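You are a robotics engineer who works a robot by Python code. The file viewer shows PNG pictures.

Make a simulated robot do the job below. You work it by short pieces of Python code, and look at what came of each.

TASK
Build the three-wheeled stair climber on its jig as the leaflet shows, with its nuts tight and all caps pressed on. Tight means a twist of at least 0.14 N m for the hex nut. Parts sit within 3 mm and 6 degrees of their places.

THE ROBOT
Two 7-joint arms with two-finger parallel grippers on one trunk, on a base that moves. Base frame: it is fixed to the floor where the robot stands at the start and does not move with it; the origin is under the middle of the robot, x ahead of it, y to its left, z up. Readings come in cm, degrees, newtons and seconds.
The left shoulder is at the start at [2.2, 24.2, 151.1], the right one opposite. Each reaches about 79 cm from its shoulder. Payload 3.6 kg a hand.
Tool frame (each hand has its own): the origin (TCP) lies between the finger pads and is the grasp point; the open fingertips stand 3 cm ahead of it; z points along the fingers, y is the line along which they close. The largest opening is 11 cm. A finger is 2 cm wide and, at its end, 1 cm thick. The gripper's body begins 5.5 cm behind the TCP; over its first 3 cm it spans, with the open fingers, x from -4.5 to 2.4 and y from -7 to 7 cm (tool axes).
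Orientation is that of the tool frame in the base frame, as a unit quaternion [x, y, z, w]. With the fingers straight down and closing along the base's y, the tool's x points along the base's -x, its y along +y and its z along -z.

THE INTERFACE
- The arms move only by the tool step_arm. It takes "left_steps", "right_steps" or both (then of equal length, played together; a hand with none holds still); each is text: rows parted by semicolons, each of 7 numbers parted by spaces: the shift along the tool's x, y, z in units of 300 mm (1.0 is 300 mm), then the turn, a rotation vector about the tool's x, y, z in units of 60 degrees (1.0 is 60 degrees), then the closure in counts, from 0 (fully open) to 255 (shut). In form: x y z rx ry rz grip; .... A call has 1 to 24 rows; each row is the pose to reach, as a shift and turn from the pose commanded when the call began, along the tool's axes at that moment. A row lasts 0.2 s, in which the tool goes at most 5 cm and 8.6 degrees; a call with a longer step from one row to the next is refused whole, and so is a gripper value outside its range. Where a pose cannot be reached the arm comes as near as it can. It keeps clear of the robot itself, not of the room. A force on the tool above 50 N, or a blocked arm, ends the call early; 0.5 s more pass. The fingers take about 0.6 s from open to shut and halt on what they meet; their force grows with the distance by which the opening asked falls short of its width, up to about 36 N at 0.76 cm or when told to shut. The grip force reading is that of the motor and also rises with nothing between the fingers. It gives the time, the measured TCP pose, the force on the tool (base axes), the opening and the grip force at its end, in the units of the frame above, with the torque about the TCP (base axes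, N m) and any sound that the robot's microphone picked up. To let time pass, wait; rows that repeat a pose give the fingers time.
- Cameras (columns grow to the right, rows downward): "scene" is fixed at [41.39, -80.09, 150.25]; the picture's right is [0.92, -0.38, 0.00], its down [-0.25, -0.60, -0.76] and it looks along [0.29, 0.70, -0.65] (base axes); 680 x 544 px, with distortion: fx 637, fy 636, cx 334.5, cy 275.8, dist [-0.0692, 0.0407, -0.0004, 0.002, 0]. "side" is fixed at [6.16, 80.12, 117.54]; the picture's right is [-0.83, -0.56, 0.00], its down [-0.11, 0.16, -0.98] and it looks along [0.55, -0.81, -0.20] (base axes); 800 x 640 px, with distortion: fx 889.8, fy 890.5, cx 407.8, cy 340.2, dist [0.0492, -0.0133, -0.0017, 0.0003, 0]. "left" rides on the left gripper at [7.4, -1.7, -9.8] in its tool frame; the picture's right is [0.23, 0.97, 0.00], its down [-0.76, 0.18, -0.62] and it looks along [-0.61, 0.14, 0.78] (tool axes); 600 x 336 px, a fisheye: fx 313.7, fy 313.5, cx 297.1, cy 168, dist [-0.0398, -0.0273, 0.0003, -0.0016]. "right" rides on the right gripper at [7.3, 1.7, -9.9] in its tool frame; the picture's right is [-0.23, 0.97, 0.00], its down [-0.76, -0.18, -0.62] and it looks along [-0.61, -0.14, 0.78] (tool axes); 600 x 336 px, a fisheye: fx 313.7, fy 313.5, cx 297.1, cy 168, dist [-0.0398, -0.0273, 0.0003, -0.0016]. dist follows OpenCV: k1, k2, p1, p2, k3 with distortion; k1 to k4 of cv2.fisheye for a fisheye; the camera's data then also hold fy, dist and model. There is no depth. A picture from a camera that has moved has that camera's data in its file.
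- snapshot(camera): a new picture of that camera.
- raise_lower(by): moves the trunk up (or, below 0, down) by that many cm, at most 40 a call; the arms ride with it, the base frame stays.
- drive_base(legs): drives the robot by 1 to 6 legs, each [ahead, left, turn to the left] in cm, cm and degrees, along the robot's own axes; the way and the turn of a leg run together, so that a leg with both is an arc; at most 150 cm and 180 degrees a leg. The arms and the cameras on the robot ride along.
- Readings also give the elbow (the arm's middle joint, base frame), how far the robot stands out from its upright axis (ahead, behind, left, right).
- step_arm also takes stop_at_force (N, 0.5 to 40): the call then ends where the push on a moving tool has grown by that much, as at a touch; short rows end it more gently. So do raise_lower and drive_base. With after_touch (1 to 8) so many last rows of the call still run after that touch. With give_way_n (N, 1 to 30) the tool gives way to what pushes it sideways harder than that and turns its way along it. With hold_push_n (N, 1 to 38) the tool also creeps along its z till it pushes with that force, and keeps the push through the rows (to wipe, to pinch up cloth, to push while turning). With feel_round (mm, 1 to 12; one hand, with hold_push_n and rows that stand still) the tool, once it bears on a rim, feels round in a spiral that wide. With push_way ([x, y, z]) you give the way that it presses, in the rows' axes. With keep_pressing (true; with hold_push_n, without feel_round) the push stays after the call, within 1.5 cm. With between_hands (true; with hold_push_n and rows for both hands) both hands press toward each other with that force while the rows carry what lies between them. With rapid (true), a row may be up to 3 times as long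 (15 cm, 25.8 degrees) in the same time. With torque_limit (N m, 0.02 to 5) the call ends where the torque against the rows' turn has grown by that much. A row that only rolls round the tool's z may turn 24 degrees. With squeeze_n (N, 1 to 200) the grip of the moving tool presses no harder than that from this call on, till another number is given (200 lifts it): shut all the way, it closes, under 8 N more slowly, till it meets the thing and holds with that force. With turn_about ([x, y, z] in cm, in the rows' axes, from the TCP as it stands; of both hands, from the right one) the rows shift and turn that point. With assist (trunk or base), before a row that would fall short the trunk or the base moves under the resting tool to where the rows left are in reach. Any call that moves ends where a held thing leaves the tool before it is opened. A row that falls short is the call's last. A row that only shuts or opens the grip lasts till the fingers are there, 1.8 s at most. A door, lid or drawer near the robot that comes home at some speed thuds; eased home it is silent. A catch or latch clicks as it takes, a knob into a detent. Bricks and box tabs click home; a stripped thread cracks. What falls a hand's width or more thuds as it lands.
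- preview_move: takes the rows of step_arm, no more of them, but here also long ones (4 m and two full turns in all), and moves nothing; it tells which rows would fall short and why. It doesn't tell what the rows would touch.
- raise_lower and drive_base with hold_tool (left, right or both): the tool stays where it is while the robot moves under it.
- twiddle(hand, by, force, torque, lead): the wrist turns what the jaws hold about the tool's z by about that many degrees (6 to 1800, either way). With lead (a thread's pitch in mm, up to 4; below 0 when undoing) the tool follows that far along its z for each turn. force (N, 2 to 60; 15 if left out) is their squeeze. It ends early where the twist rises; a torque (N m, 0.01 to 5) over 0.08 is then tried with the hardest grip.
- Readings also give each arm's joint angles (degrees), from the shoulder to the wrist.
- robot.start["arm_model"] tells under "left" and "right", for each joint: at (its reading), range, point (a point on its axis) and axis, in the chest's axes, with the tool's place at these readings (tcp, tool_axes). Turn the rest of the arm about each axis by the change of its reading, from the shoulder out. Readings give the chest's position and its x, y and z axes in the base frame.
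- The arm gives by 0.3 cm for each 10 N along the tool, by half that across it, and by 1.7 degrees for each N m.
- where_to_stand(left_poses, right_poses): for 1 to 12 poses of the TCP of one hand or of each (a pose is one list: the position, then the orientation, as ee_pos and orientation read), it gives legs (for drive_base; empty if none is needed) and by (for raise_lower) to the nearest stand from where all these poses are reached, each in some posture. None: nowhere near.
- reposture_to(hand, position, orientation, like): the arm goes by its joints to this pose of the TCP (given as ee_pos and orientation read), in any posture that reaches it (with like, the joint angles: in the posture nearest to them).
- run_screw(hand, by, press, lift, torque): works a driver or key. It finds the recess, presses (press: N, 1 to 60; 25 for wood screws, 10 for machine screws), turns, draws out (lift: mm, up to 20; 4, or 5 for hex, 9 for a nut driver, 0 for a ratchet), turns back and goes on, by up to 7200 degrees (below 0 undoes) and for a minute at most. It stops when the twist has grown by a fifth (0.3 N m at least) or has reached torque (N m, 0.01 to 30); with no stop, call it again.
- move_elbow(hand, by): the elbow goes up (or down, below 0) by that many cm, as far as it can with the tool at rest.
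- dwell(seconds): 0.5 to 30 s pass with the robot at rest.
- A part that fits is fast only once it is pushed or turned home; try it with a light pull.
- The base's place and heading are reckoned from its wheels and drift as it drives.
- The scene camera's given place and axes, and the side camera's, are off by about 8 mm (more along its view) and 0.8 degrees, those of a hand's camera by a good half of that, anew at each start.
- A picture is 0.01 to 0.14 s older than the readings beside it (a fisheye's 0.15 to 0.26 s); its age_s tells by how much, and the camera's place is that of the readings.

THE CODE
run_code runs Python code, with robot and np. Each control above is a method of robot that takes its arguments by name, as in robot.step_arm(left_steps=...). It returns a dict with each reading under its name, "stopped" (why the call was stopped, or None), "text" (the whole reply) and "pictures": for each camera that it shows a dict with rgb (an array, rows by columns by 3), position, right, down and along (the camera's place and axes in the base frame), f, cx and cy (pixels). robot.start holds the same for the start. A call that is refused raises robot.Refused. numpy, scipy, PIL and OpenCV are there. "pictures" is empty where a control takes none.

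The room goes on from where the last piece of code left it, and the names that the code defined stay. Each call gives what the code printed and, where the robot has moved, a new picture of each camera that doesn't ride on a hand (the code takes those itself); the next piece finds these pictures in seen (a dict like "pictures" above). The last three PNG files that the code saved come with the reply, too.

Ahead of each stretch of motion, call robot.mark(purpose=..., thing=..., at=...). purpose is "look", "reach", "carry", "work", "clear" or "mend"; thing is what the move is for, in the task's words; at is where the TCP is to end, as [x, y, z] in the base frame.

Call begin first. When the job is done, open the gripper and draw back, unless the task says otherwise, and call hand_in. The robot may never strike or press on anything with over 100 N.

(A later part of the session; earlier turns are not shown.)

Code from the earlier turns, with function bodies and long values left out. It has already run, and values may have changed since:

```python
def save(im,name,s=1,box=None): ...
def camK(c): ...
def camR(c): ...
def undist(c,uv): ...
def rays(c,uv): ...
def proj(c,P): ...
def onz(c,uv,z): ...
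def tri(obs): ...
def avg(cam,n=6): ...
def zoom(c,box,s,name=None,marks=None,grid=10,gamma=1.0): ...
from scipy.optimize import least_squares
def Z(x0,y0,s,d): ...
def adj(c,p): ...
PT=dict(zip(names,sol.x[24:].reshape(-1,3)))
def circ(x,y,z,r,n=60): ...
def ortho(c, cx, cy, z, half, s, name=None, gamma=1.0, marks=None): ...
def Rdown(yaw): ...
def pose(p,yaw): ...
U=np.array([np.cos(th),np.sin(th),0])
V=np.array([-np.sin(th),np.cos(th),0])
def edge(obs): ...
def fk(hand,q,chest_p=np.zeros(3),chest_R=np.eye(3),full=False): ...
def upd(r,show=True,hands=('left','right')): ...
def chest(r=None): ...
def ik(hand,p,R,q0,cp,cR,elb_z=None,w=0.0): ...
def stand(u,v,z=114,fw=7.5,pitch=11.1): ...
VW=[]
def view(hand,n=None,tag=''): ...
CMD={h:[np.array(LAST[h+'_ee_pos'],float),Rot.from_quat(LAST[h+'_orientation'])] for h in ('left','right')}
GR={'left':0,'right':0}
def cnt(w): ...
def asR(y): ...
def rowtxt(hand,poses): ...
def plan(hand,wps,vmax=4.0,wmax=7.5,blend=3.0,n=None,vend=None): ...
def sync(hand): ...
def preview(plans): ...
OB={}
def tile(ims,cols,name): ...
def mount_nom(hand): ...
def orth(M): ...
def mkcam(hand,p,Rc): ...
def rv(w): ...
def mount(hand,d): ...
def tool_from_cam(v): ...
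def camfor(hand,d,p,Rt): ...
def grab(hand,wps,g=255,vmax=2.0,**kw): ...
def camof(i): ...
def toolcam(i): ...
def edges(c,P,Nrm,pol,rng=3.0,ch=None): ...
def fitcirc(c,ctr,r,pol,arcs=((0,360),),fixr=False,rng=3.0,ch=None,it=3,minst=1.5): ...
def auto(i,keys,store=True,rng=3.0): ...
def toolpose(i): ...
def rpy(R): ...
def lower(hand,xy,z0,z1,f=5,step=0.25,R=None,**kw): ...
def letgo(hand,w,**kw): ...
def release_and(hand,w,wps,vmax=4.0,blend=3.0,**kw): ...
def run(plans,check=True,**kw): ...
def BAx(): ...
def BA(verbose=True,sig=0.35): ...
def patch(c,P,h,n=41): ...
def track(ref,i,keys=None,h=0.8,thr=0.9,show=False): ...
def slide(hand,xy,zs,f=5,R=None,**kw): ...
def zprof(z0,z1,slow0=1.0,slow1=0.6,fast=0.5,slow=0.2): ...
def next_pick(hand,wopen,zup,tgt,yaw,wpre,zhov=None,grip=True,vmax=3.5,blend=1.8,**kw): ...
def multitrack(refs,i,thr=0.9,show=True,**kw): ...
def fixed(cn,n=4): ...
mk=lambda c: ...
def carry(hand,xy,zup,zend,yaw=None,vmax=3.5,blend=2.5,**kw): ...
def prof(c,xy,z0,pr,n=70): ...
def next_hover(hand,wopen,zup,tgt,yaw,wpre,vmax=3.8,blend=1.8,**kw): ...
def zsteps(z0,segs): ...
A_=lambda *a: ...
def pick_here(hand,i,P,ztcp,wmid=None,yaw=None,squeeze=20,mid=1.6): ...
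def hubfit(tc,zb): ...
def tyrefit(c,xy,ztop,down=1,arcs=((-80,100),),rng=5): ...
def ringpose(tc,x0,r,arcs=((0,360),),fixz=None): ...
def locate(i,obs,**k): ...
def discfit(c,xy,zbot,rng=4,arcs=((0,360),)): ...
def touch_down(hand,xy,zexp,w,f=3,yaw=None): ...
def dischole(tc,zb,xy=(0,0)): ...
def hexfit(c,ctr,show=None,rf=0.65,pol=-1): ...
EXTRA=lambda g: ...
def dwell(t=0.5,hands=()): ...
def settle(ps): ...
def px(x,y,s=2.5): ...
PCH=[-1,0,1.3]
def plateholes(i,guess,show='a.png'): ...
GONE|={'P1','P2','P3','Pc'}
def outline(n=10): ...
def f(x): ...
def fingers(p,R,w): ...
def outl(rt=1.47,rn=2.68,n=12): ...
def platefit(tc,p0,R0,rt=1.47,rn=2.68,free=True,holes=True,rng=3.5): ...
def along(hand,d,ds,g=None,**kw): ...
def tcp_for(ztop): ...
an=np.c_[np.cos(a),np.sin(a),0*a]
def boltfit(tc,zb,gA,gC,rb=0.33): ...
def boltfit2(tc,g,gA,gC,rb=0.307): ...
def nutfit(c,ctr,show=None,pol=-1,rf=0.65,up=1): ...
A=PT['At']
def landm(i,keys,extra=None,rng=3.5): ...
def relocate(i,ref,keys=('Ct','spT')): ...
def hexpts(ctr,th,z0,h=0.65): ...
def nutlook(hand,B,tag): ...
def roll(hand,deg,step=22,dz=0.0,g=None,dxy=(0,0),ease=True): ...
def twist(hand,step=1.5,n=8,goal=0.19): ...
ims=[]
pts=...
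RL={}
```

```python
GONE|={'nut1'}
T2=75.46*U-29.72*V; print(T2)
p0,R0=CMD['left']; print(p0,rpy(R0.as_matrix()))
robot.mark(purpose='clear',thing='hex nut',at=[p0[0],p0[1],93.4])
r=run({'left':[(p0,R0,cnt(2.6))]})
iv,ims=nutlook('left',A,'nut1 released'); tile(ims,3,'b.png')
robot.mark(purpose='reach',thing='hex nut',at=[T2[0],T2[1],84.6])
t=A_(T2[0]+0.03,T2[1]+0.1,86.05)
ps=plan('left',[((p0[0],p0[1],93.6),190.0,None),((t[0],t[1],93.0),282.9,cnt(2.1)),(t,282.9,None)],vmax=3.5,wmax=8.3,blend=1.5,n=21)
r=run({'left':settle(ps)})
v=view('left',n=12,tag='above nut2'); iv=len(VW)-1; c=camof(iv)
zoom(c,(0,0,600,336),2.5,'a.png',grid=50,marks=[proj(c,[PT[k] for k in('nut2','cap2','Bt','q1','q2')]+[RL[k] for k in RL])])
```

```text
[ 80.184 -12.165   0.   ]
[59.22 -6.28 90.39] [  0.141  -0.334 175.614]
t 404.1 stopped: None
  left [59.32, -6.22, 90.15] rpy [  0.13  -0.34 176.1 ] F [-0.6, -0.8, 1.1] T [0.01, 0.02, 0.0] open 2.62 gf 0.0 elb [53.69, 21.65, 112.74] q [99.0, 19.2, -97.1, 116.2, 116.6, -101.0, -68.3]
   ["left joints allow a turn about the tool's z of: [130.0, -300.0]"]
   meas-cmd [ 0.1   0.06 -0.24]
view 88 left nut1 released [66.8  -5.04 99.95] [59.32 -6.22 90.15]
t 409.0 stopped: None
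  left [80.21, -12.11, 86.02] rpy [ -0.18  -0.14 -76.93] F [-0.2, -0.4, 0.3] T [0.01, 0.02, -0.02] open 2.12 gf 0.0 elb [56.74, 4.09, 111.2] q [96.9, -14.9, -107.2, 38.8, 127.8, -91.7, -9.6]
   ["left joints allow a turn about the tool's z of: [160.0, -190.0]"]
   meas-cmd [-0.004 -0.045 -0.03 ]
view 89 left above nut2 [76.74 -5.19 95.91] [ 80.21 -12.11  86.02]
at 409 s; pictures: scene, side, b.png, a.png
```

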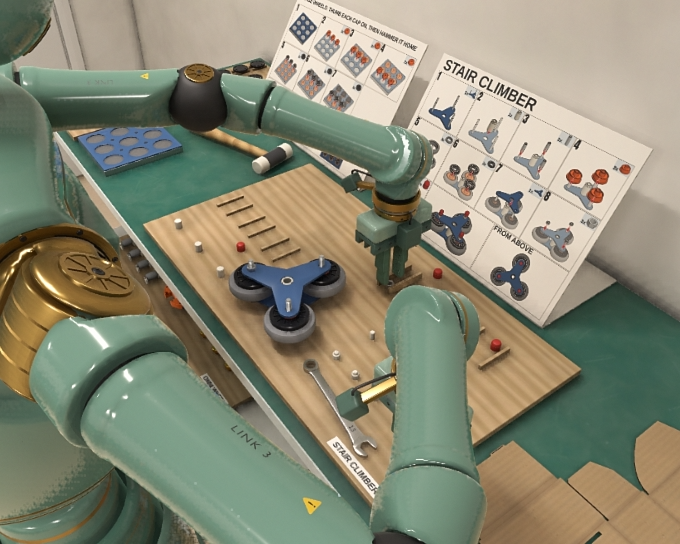

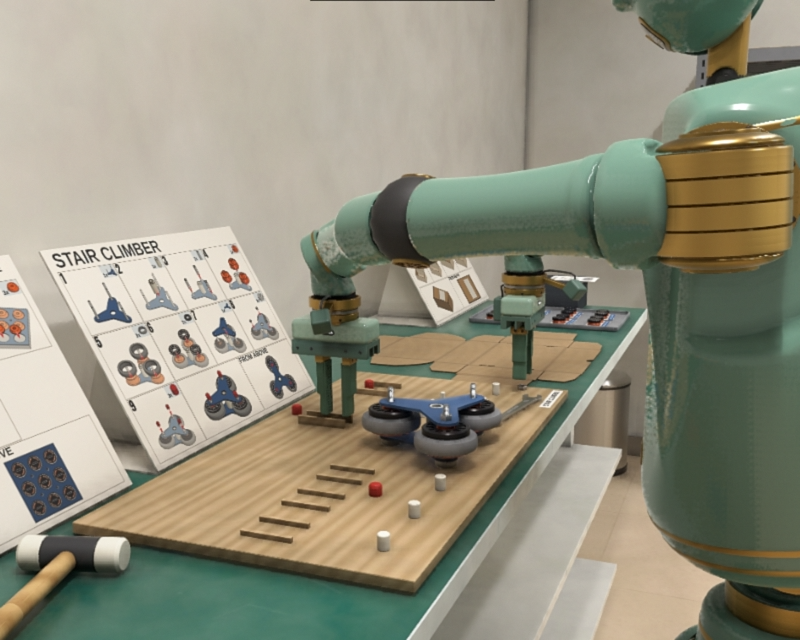

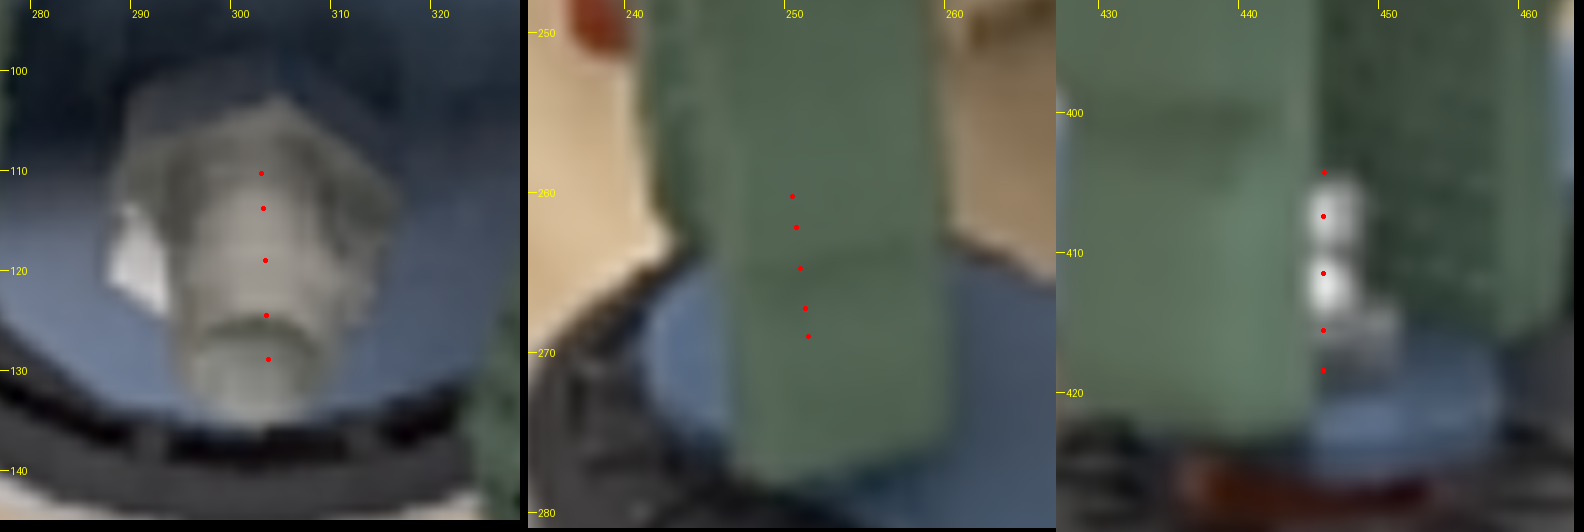

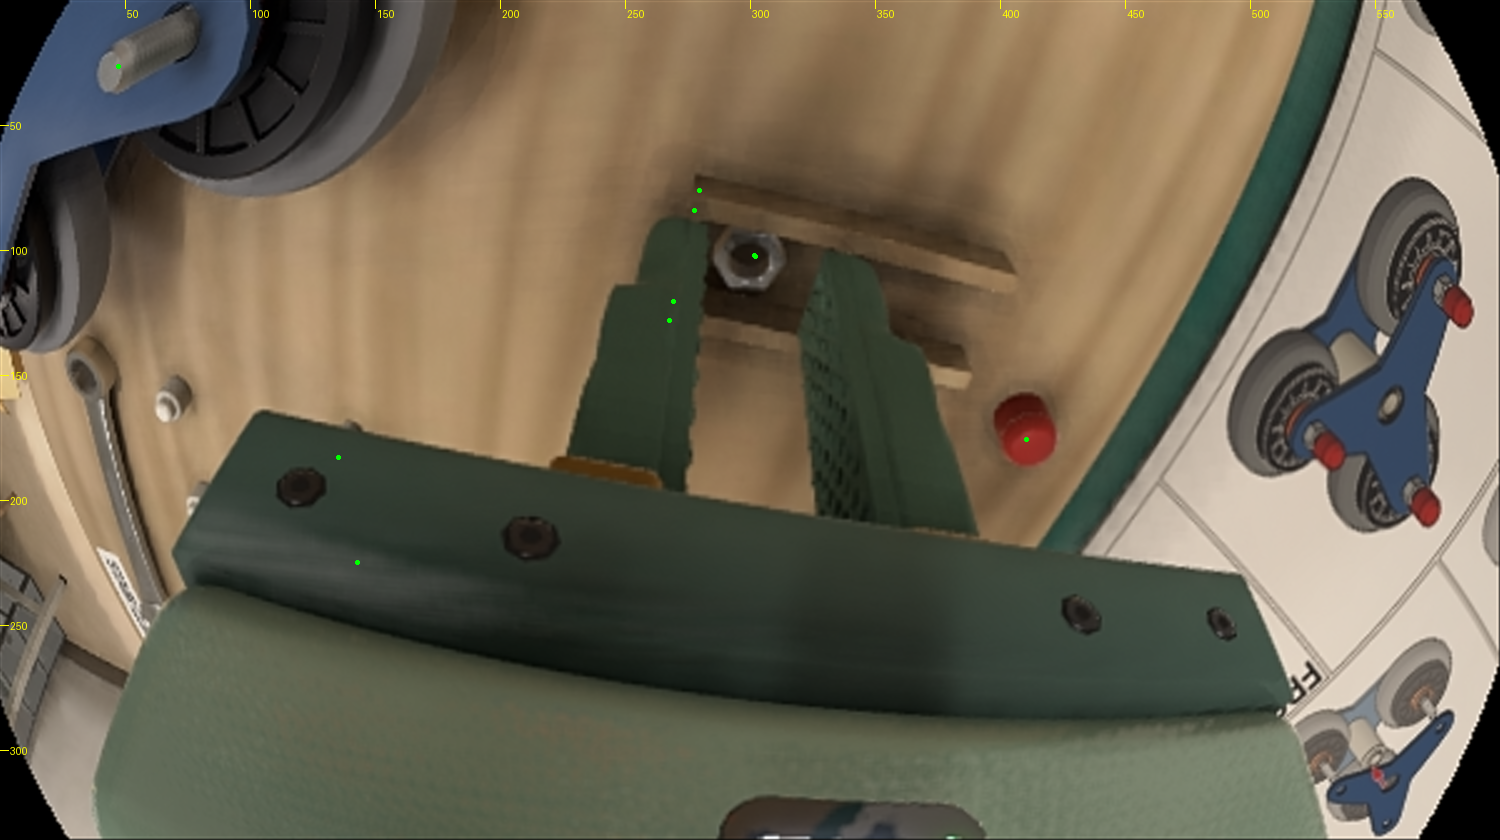

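```python
def railfit(i,zt,x_near,x_far,show='a.png'):
    tc=toolcam(i); out={}; M=[]
    # top faces: near rail (tool +x) and far rail
    for nm,x0,sg,pol,ys in(('near_in',x_near,-1,-1,np.r_[np.linspace(-.6,.5,8),np.linspace(2.8,5.2,10)]),('near_out',x_near+.44,1,-1,np.linspace(-1.2,5.2,20)),('far_in',x_far,1,-1,np.r_[np.linspace(-.5,.8,8),np.linspace(4.4,5.2,5)])):
        P=np.c_[0*ys+x0,ys,0*ys+zt]; N=np.tile([sg,0,0.],(len(ys),1))
        E,st,ok=edges(tc,P,N,pol,3.5); ok&=st>1.5; Q=onz(tc,E[ok],zt); M.append(E[ok])
        s=least_squares(lambda p:Q[:,0]-p[0]-p[1]*Q[:,1],[x0,0],loss='cauchy',f_scale=.02); out[nm]=s.x
        print(nm,'x at y=0 %.3f slope %.2f deg'%(s.x[0],np.degrees(s.x[1])),ok.sum())
    w=VW[i]['open']; fin=np.array([[x,s*w/2,3] for s in(-1,1) for x in np.arange(-1,1.01,.25)])
    zoom(tc,(250,55,420,175),8,show,marks=[np.vstack(M),(proj(tc,fin),(255,0,0))],gamma=0.7); return out
obs,ims=landm(89,['Bt']); c=camof(89)
obs={'Bt':px(112,70),'nut2':px(749,260)}
for zt in(3.35,3.45,3.55): print(zt); o=railfit(89,zt,1.0,-1.17)
o=railfit(89,3.45,1.0,-1.17)
tc=toolcam(89); print('nut',onz(tc,px(749,260),4.0))
print('rail far ends', onz(tc,np.array([px(1014,294),px(1018,275),px(971,372),px(966,389)]),3.45))
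```

```text
Bt [0.01 0.11] r 0.31 res 0.72 | 
3.35
near_in x at y=0 0.883 slope -0.44 deg 16
near_out x at y=0 1.364 slope -0.27 deg 20
far_in x at y=0 -1.258 slope -0.01 deg 13
3.45
near_in x at y=0 0.843 slope -0.39 deg 15
near_out x at y=0 1.320 slope -0.30 deg 20
far_in x at y=0 -1.320 slope -0.06 deg 13
3.55
near_in x at y=0 0.855 slope 4.17 deg 4
near_out x at y=0 1.279 slope -0.37 deg 20
far_in x at y=0 -1.376 slope -0.11 deg 13
near_in x at y=0 0.843 slope -0.39 deg 15
near_out x at y=0 1.320 slope -0.30 deg 20
far_in x at y=0 -1.320 slope -0.06 deg 13
nut [[-0.098 -0.102  4.   ]]
rail far ends [[ 0.873  5.502  3.45 ]
 [ 1.329  5.398  3.45 ]
 [-1.29   5.359  3.45 ]
 [-1.765  5.435  3.45 ]]
at 409 s; pictures: a.png
```

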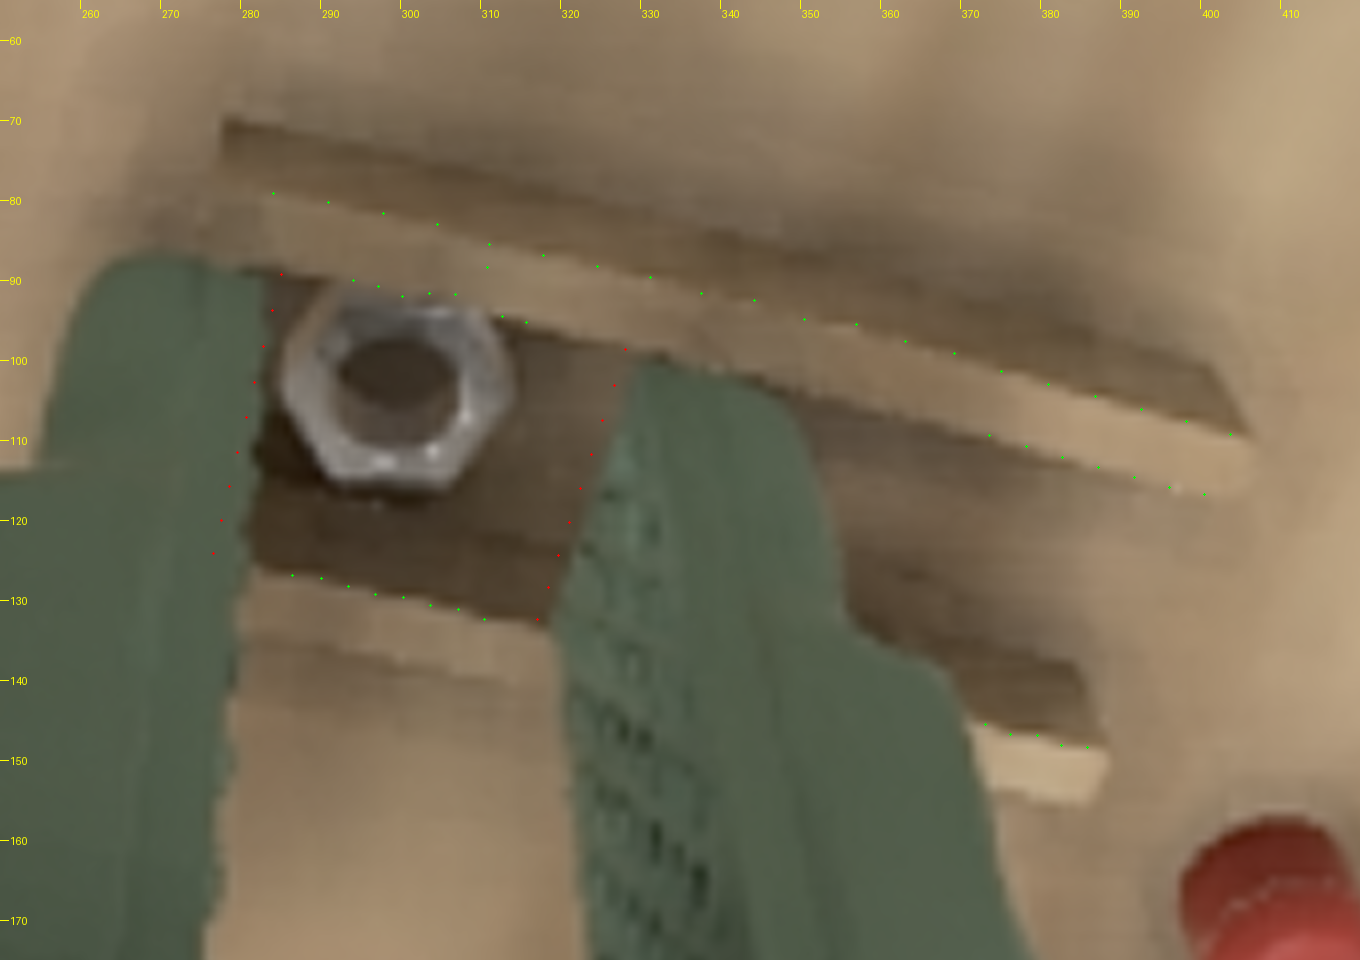

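```python
p0,R0=CMD['left']; p1=p0+R0.apply([-0.21,-0.1,0.3]); g=GR['left']
r=run({'left':[(p0+(p1-p0)*.6,R0,g),(p1,R0,g),(p1,R0,g),(p1,R0,g)]})
v=view('left',n=12,tag='over slot'); iv=len(VW)-1; tc=toolcam(iv)
o=railfit(iv,3.12,1.05,-1.1)
Q=onz(tc,np.array([[405,113]]),3.12)
```

```text
t 409.9 stopped: None
  left [80.2, -12.08, 85.8] rpy [ -0.02  -0.16 -76.76] F [0.3, 0.2, 0.8] T [-0.01, -0.04, 0.02] open 2.12 gf 0.0 elb [56.6, 3.69, 110.95] q [96.5, -15.3, -107.3, 38.1, 127.5, -91.4, -9.8]
   ["left joints allow a turn about the tool's z of: [160.0, -190.0]"]
   meas-cmd [0.036 0.212 0.05 ]
view 90 left over slot [76.68 -5.26 95.46] [ 80.2  -12.08  85.8 ]
near_in x at y=0 1.048 slope -0.10 deg 18
near_out x at y=0 1.541 slope -0.29 deg 20
far_in x at y=0 -1.078 slope -0.18 deg 13
at 410 s; pictures: scene, side, a.png
```

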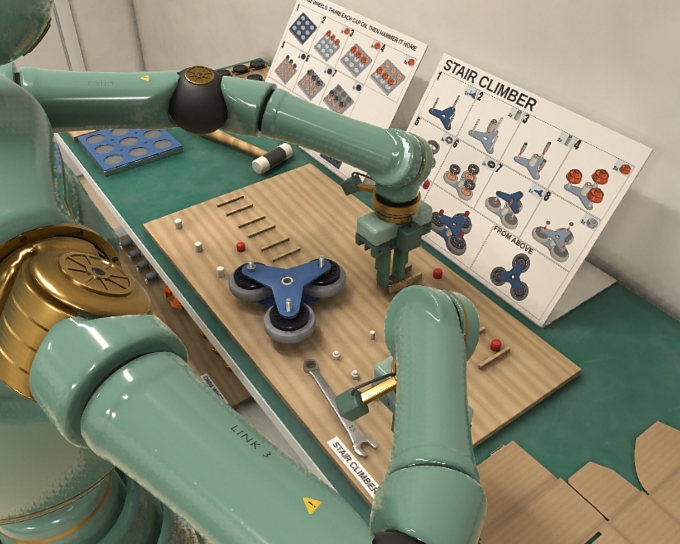

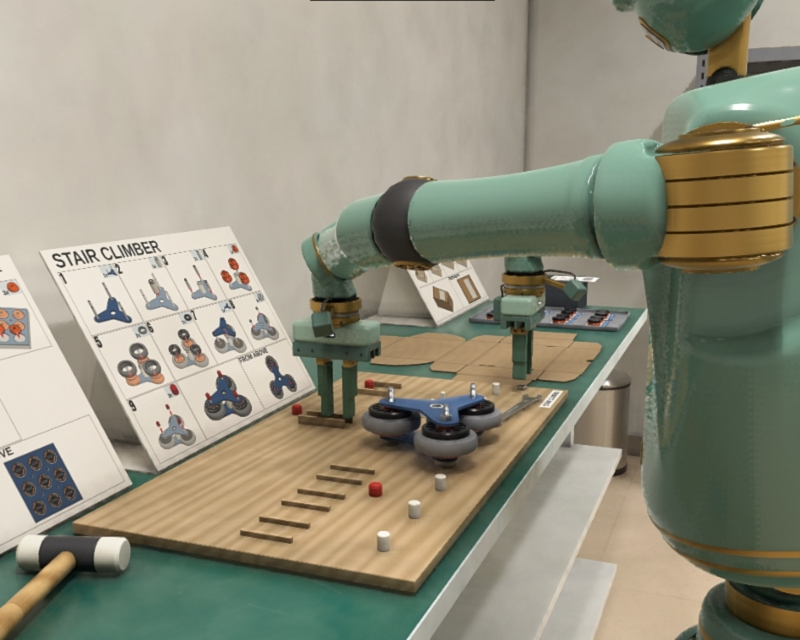

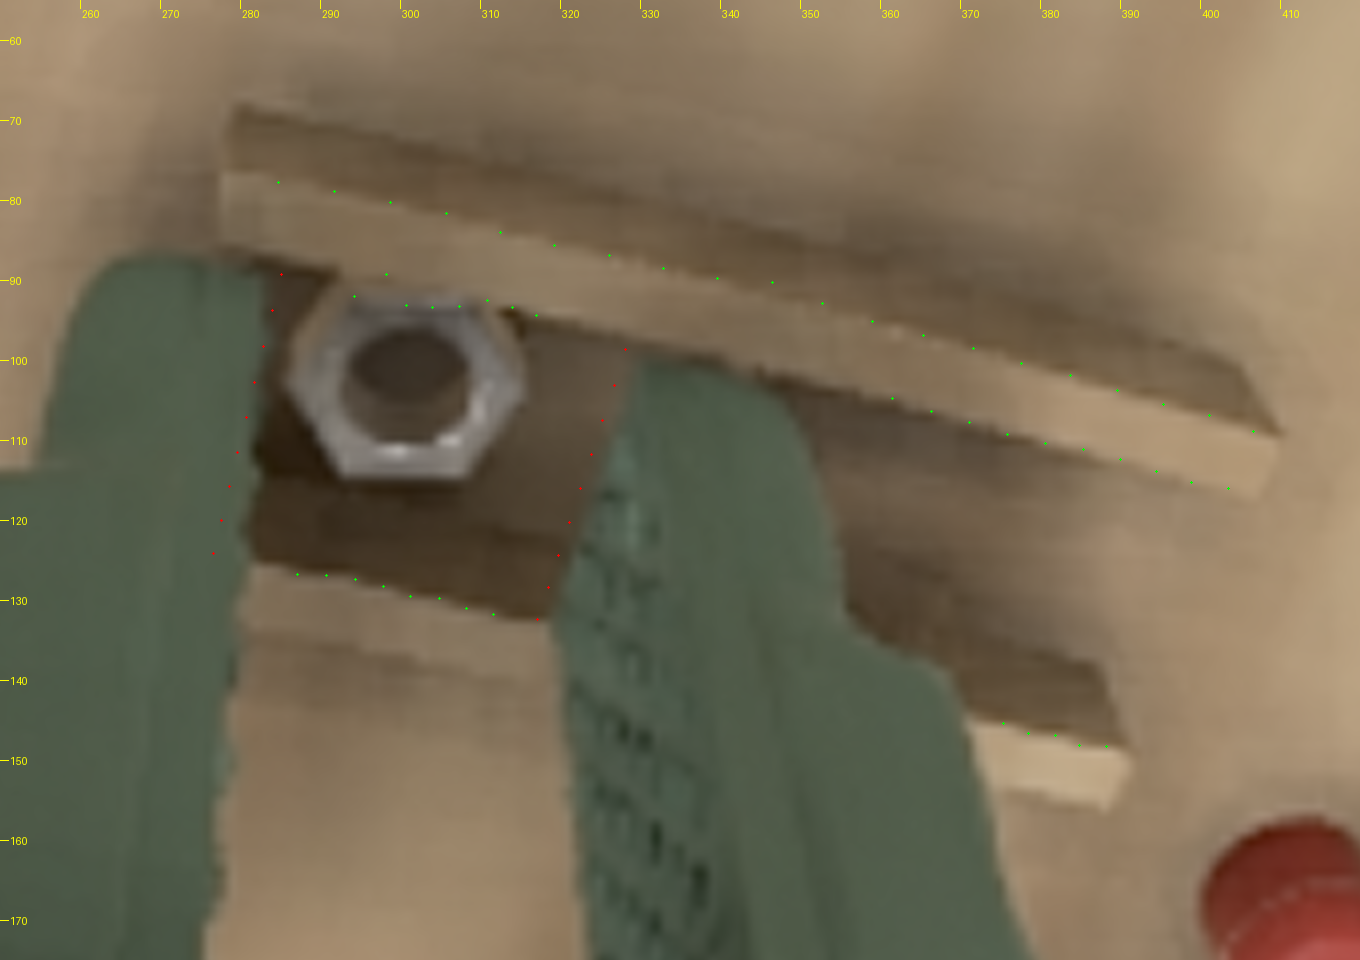

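```python
p0,R0=CMD['left']; xy=(p0+R0.apply([-0.03,0,0]))[:2]
r=slide('left',xy,zsteps(p0[2],[(85.4,.09),(84.8,.2),(84.1,.1)]),f=3)
v=view('left',n=12,tag='in slot'); iv=len(VW)-1; tc=toolcam(iv)
Pn,th,im=nutfit(tc,A_(0.1,0,2.38))
tile([im,zoom(tc,(250,65,360,165),6,gamma=0.7)],2,'a.png')
```

```text
t 412.9 stopped: stopped in row 13 (left hand): the force on the tool changed by as much as was asked; the commanded pose now lies on the row's line, as far along as the tool got
  left [80.26, -12.33, 84.54] rpy [ -0.02  -0.16 -76.76] F [0.0, -0.7, 1.8] T [-0.02, -0.05, -0.02] open 2.12 gf 0.9 elb [56.48, 2.96, 110.1] q [94.6, -16.5, -107.2, 35.3, 126.2, -90.7, -11.5]
   ["left joints allow a turn about the tool's z of: [160.0, -190.0]", "stopped in row 13 (left hand): the force on the tool changed by as much as was asked; the commanded pose now lies on the row's line, as far along as the tool got"]
   meas-cmd [ 0.09  -0.008  0.44 ]
view 91 left in slot [76.84 -5.36 94.36] [ 80.26 -12.33  84.54]
hole [ 0.178 -0.157  2.38 ] r 0.426 res 0.21 flat normal 49.9 (5.3) [299.685 113.953]
at 413 s; pictures: scene, side, a.png
```

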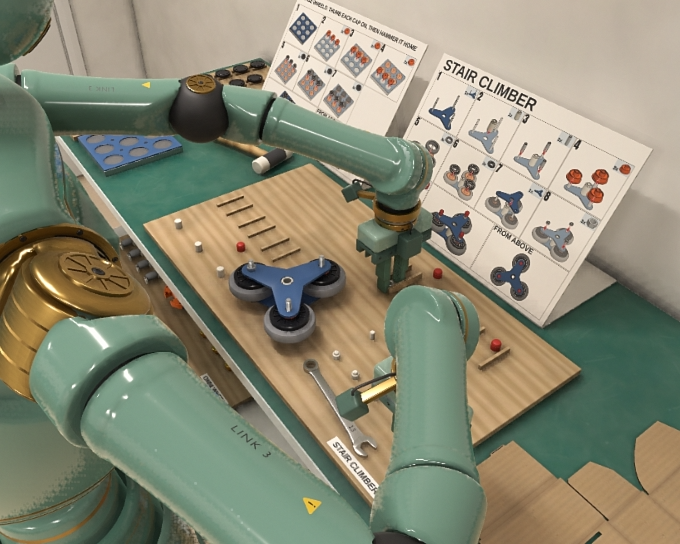

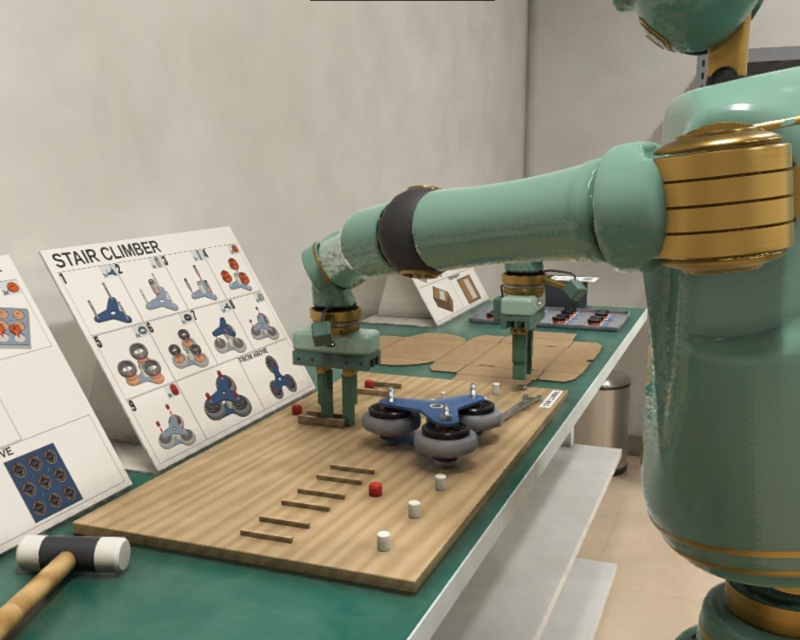

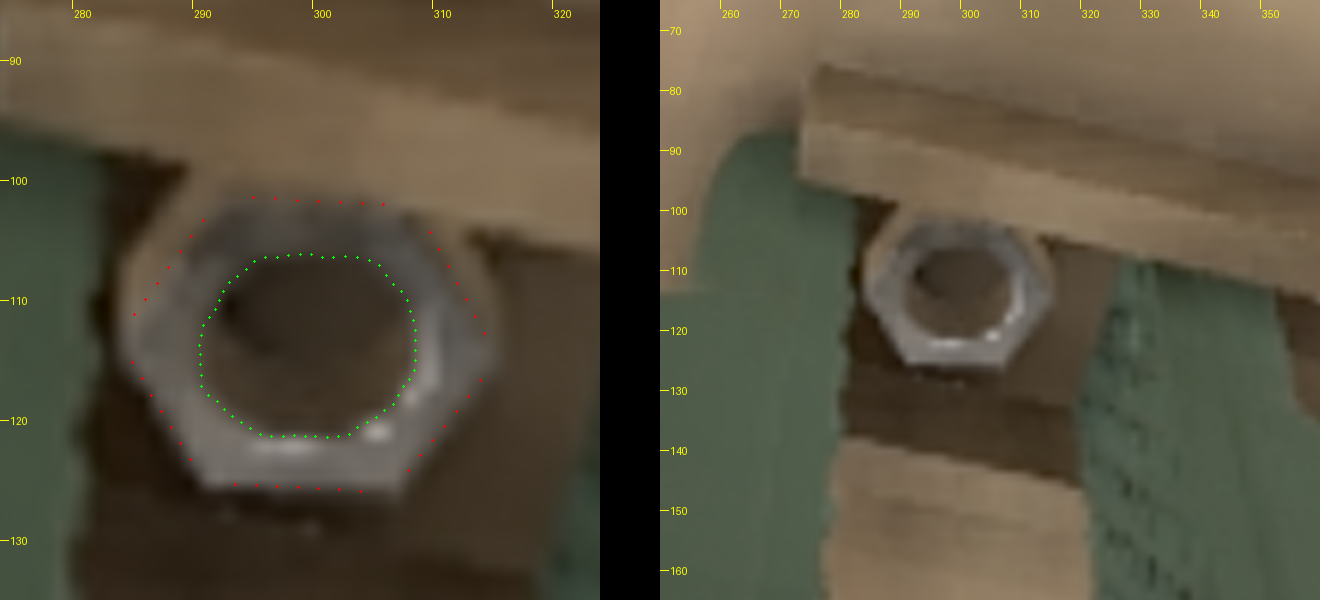

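```python
p0,R0=CMD['left']; g=GR['left']; p1=p0+A_(0,0,0.1)+R0.apply([0.01,0,0])
ps=[(p1-U*s,R0,g) for s in(0.1,0.45,0.8,1.15,1.45,1.6,1.6,1.6)]
r=run({'left':ps},stop_at_force=5)
v=view('left',n=12,tag='swept'); iv=len(VW)-1; tc=toolcam(iv)
Pn,th,im=nutfit(tc,A_(0.0,0.38,2.45))
tile([im,zoom(tc,(250,65,360,165),6,gamma=0.7)],2,'a.png')
```

```text
t 414.7 stopped: None
  left [78.61, -12.55, 84.59] rpy [ -0.02  -0.16 -76.76] F [-0.2, -0.6, -0.2] T [0.04, 0.01, 0.03] open 2.12 gf 0.0 elb [56.87, 5.0, 110.59] q [96.2, -12.8, -107.9, 45.4, 125.0, -88.9, -5.9]
   ["left joints allow a turn about the tool's z of: [170.0, -190.0]"]
   meas-cmd [0.002 0.118 0.004]
view 92 left swept [75.25 -5.78 94.27] [ 78.61 -12.55  84.59]
hole [0.033 0.351 2.45 ] r 0.430 res 0.11 flat normal 41.6 (5.7) [309.286 118.002]
at 415 s; pictures: scene, side, a.png
```

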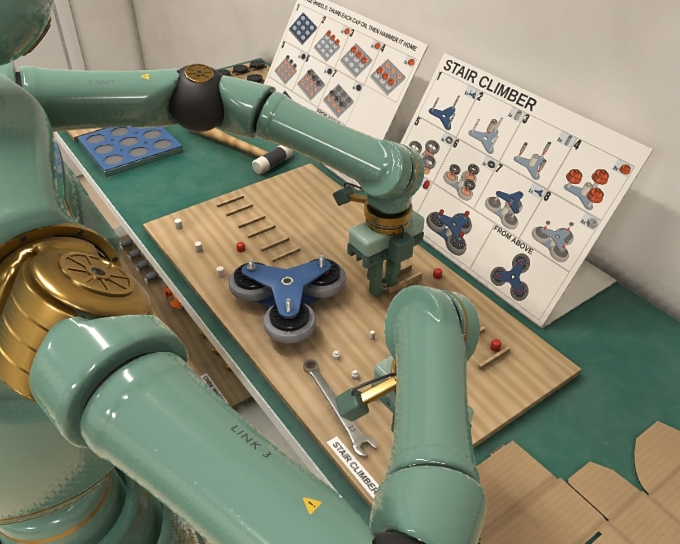

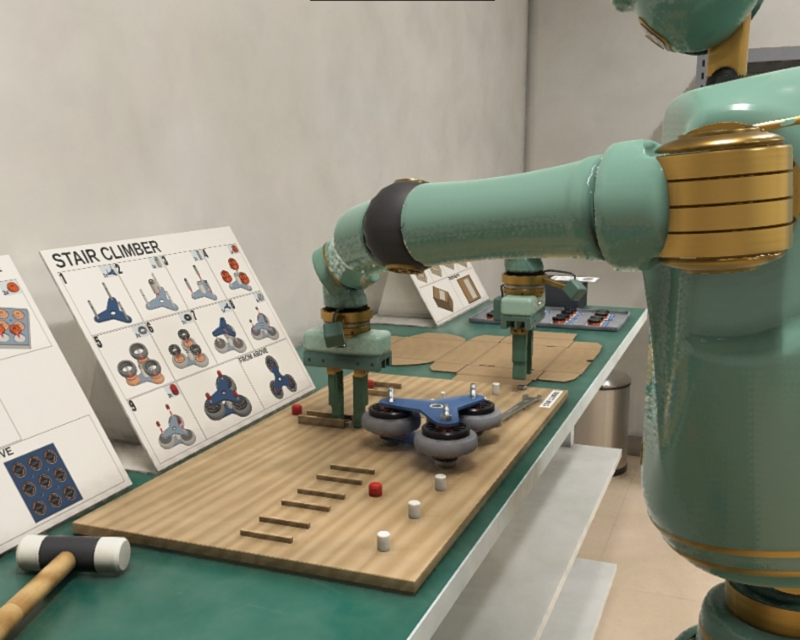

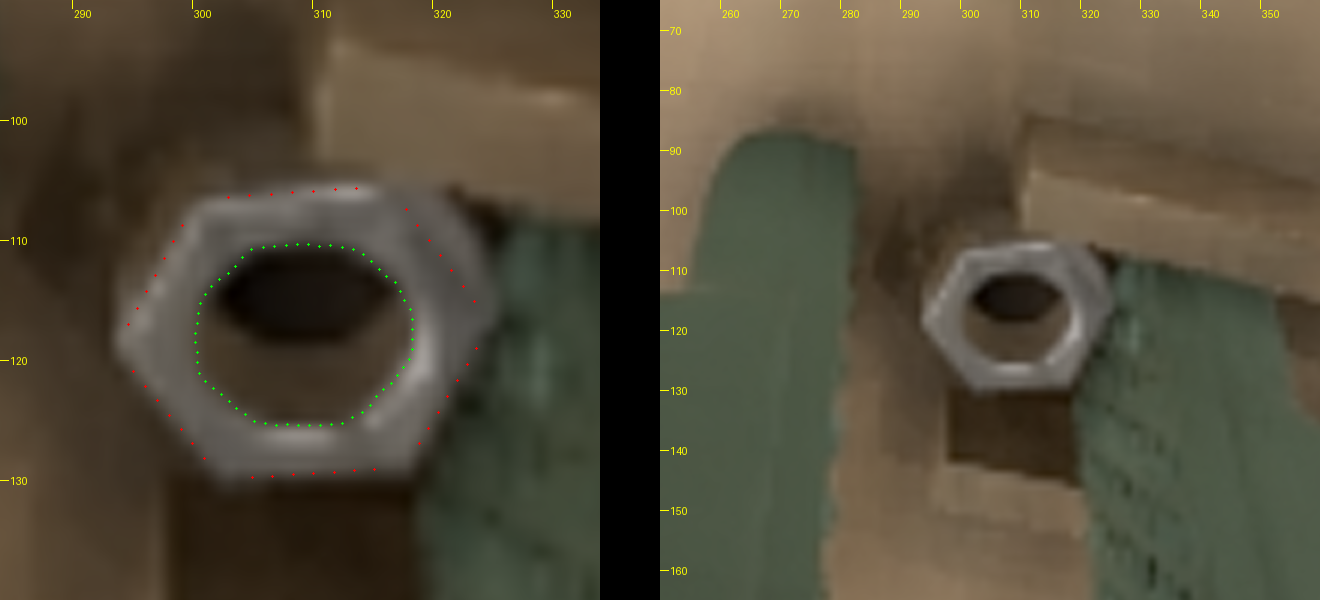

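```python
p0,R0=CMD['left']; g=GR['left']
ps=[(p0-U*s,R0,g) for s in(0.25,0.55,0.75)]; ps.append((ps[-1][0],R0,255))
r=run({'left':ps},squeeze_n=18)
v=view('left',n=12,tag='nut2 gripped'); iv=len(VW)-1; tc=toolcam(iv)
Pn,th,im=nutfit(tc,A_(-0.05,0,2.45))
tile([im,zoom(tc,(250,65,360,165),6,gamma=0.7)],2,'a.png')
```

```text
t 416.7 stopped: None
  left [77.91, -12.8, 84.48] rpy [ -0.02  -0.16 -76.76] F [-0.4, 0.6, 0.6] T [0.01, -0.02, -0.02] open 1.22 gf 18.2 elb [56.78, 5.73, 110.95] q [96.8, -11.7, -108.1, 49.0, 124.6, -88.5, -3.7]
   ["left joints allow a turn about the tool's z of: [170.0, -190.0]"]
   meas-cmd [ 0.033  0.035 -0.106]
view 93 left nut2 gripped [74.48 -5.91 94.21] [ 77.91 -12.8   84.48]
hole [-0.037 -0.005  2.45 ] r 0.432 res 0.12 flat normal 28.6 (3.0) [301.715 117.706]
at 417 s; pictures: scene, side, a.png
```

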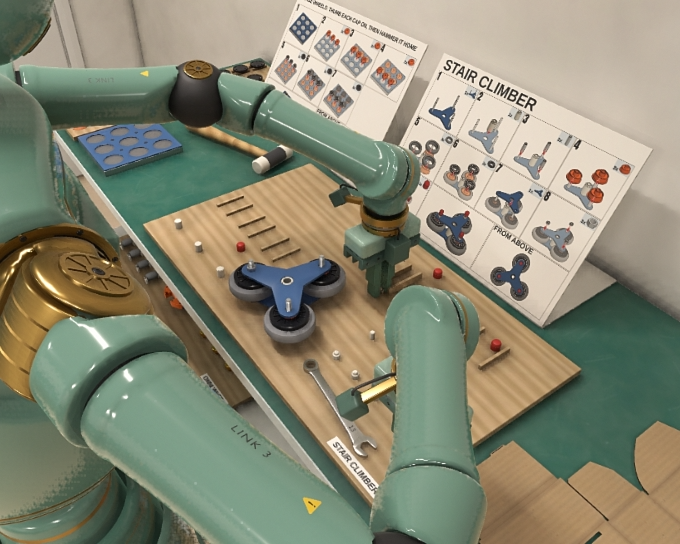

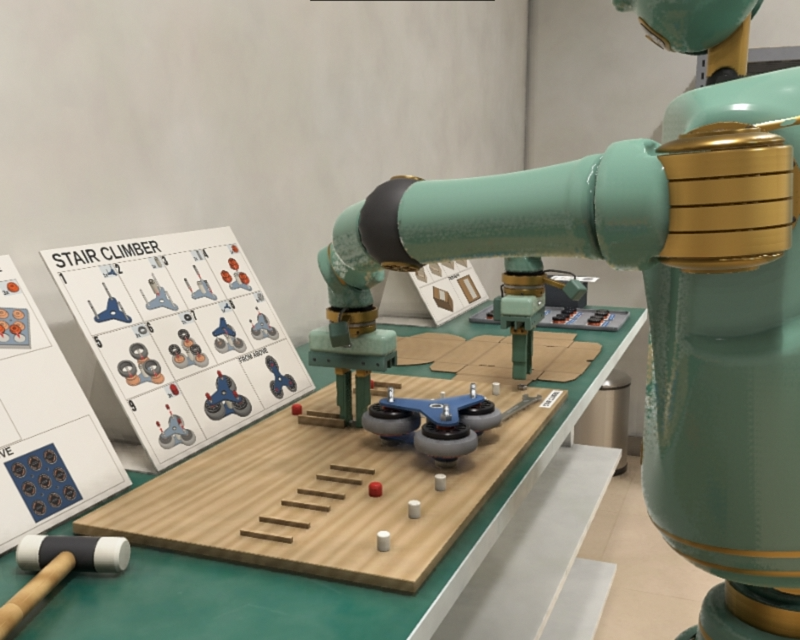

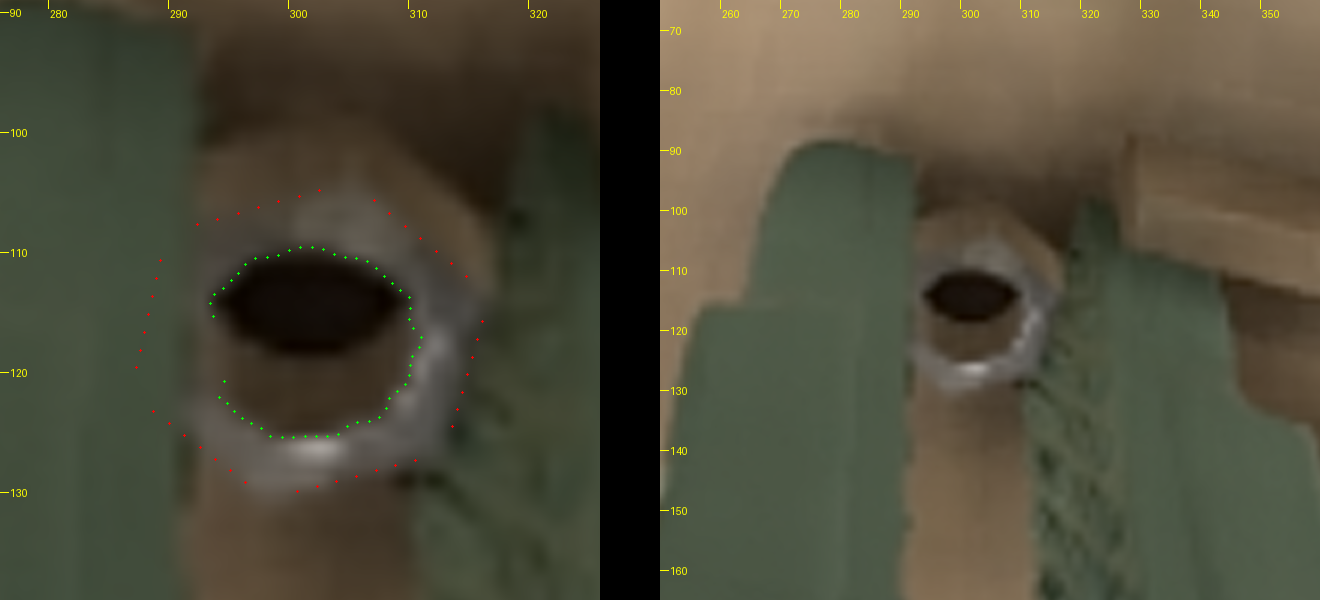

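```python
B=PT['Bt']; GONE|={'nut2'}
p0,R0=CMD['left']; t=B-Rdown(33).apply([-0.04,0,0])+A_(-0.08,0.1,0)
robot.mark(purpose='carry',thing='hex nut',at=[B[0],B[1],92.0])
ps=plan('left',[((p0[0],p0[1],87.6),None,None),((p0[0]-0.5,p0[1],93.6),-30.0,None),((t[0],t[1],93.6),33.0,None),((t[0],t[1],92.4),33.0,None)],vmax=2.5,wmax=8.0,blend=1.2,n=21)
r=run({'left':settle(ps)})
v=view('left',n=12,tag='nut2 near B'); iv=len(VW)-1; tc=toolcam(iv); c=camof(iv)
zoom(c,(0,0,600,336),2.5,'b.png',grid=50,marks=[proj(c,[PT[k] for k in('At','Bt','Ct','spT','cap2','cap1','r1a','r1b','r2a','r2b','q1','q2','q3','peg1','peg2','peg3')])])
zoom(tc,(270,70,335,140),10,'a.png',gamma=0.7)
```

```text
t 421.6 stopped: None
  left [69.37, -9.22, 92.36] rpy [-0.19  0.18 33.24] F [-0.8, 0.4, -0.3] T [0.0, 0.0, -0.03] open 1.22 gf 18.5 elb [54.96, 12.26, 124.5] q [124.7, 0.4, -122.9, 89.8, 137.2, -70.7, 114.5]
   ["left joints allow a turn about the tool's z of: [330.0, -80.0]"]
   meas-cmd [-0.019  0.197 -0.04 ]
view 94 left nut2 near B [ 63.95 -14.77 102.24] [69.37 -9.22 92.36]
at 422 s; pictures: scene, side, b.png, a.png
```

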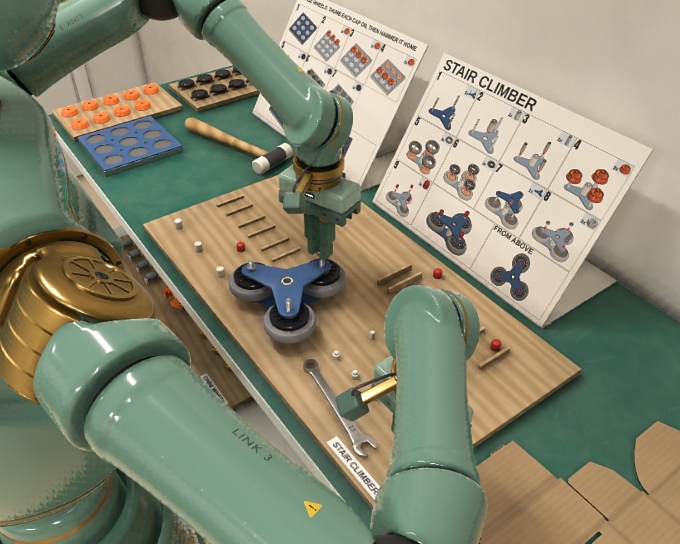

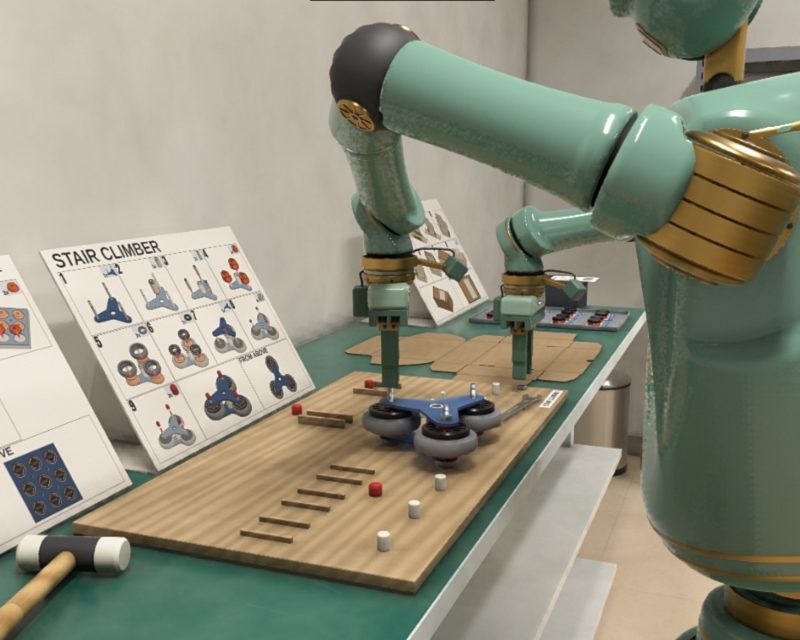

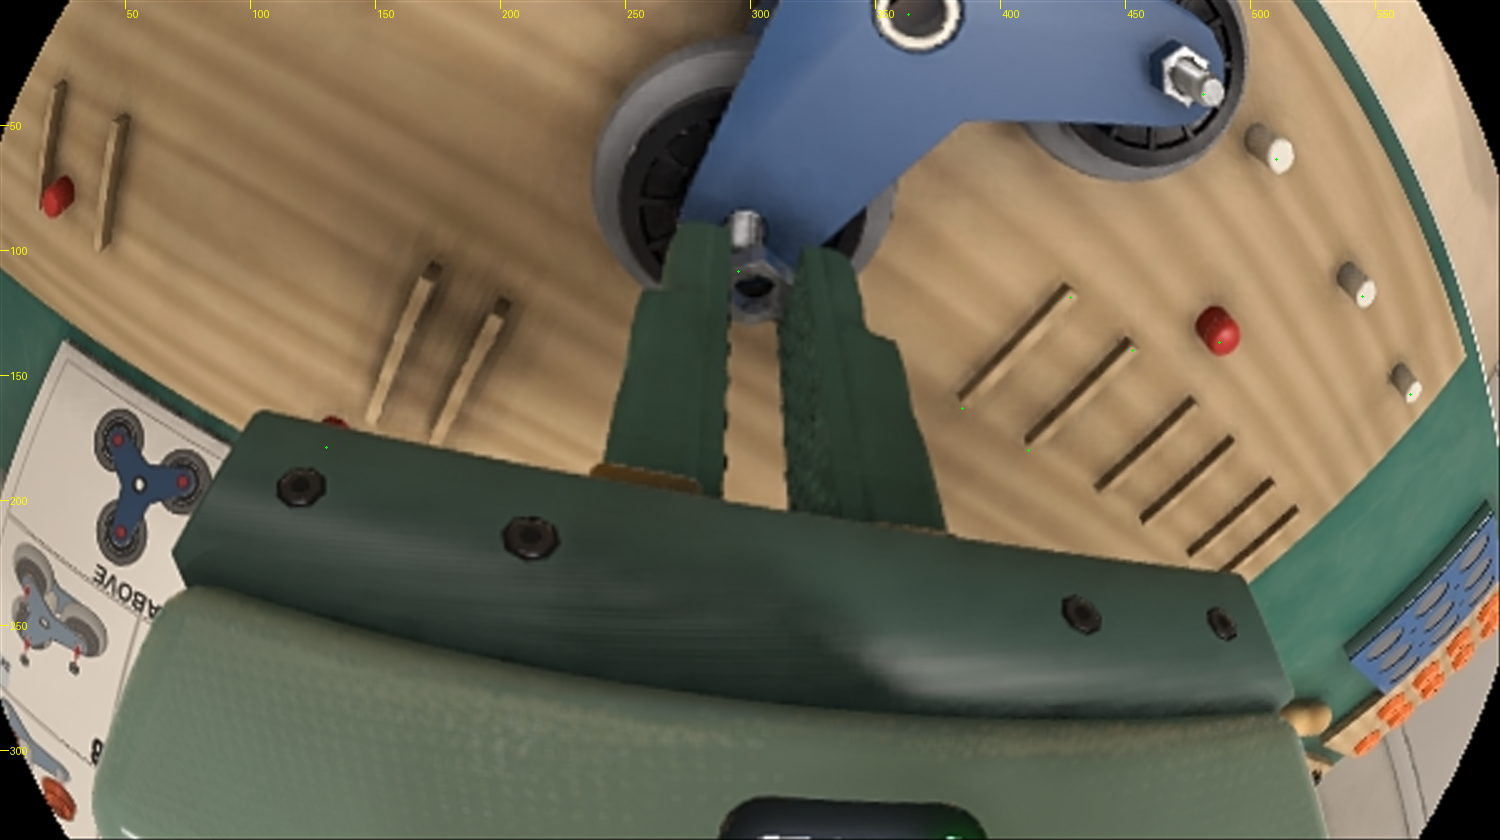

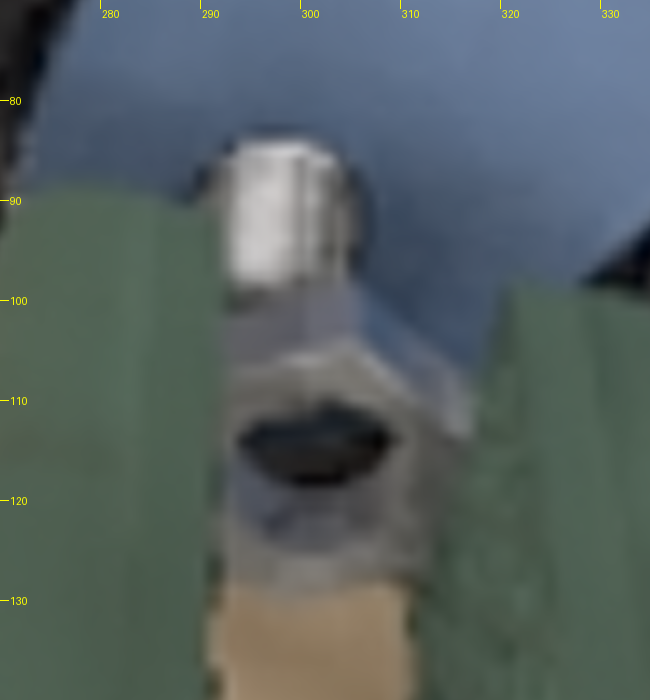

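```python
obs={}
c=camof(94)
for k,g in(('At',px(1212,91)),('peg3',px(1280,155)),('peg2',px(1365,293)),('peg1',px(1413,391))):
    f_=fitcirc(c,onz(c,g,PT[k][2])[0],0.31 if k=='At' else 0.6,-1,rng=2); obs[k]=f_['uv']; print(k,f_['uv'],f_['r'])
f_=fitcirc(c,onz(c,px(918,12),PT['spT'][2])[0],0.63,1,rng=2,fixr=True); obs['spT']=f_['uv']
p,R=locate(94,obs)
obs.update({k:v for k,v in multitrack([65,72],94).items() if k in('r1a','r2a','r2b','r1b')})
PT['Ri']=RL['Ri']; PT['Li']=RL['Li']; PT['rR']=(RL['Ri']+RL['Ro'])/2; PT['rL']=(RL['Li']+RL['Lo'])/2
obs['rR']=px(428,279); obs['rL']=px(496,316)
p,R=locate(94,obs); c=camof(94)
for k in obs: print(k,np.round(proj(c,PT[k])[0]-obs[k],2))
print('bolt in tool',R.T@(B-p))
fh=fitcirc(c,A_(*B[:2],87.1),0.46,1,arcs=((140,290),),fixr=True,ch=PCH); print('hole',fh['p'][:2]-B[:2],R.T@(fh['p']-p))
zoom(c,(270,70,335,140),10,'a.png',gamma=0.7,marks=[fh['E'],(proj(c,B+an*.31),(255,0,0))])
```

```text
At [485.096  36.834] 0.30806196703105576
peg3 [512.272  62.175] 0.5910271769477949
peg2 [546.426 117.591] 0.5926102074026299
peg1 [565.448 156.721] 0.605034015947393
view 94 n 5 rms 0.96 tool [69.416 -9.355 92.329] [-0.163  0.172 32.987] tool-cmd [ 0.027  0.062 -0.071]
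Bt(-0.22,0.17|0.47) r1a(0.12,-0.24|0.93) r2a(0.11,-0.25|0.94) r2b(0.02,-0.29|0.96) cap1(0.03,-0.04|0.98)
At(0.15,0.16|0.46) r1b(0.13,-0.23|0.60)
view 94 n 10 rms 1.74 tool [69.372 -9.318 92.274] [ 0.121 -0.364 33.214] tool-cmd [-0.017  0.099 -0.126]
At [-0.38 -0.15]
peg3 [-0.06  0.43]
peg2 [-0.6  -0.13]
peg1 [-1.13 -0.34]
spT [-0.47 -0.43]
r1a [1.49 0.37]
r2a [1.   0.33]
r2b [0.33 0.53]
rR [-0.1   0.18]
rL [ 0.96 -0.23]
bolt in tool [ 0.009 -0.227  3.38 ]
hole [-0.1   -0.065] [ 0.14  -0.231  5.172]
at 422 s; pictures: a.png
```

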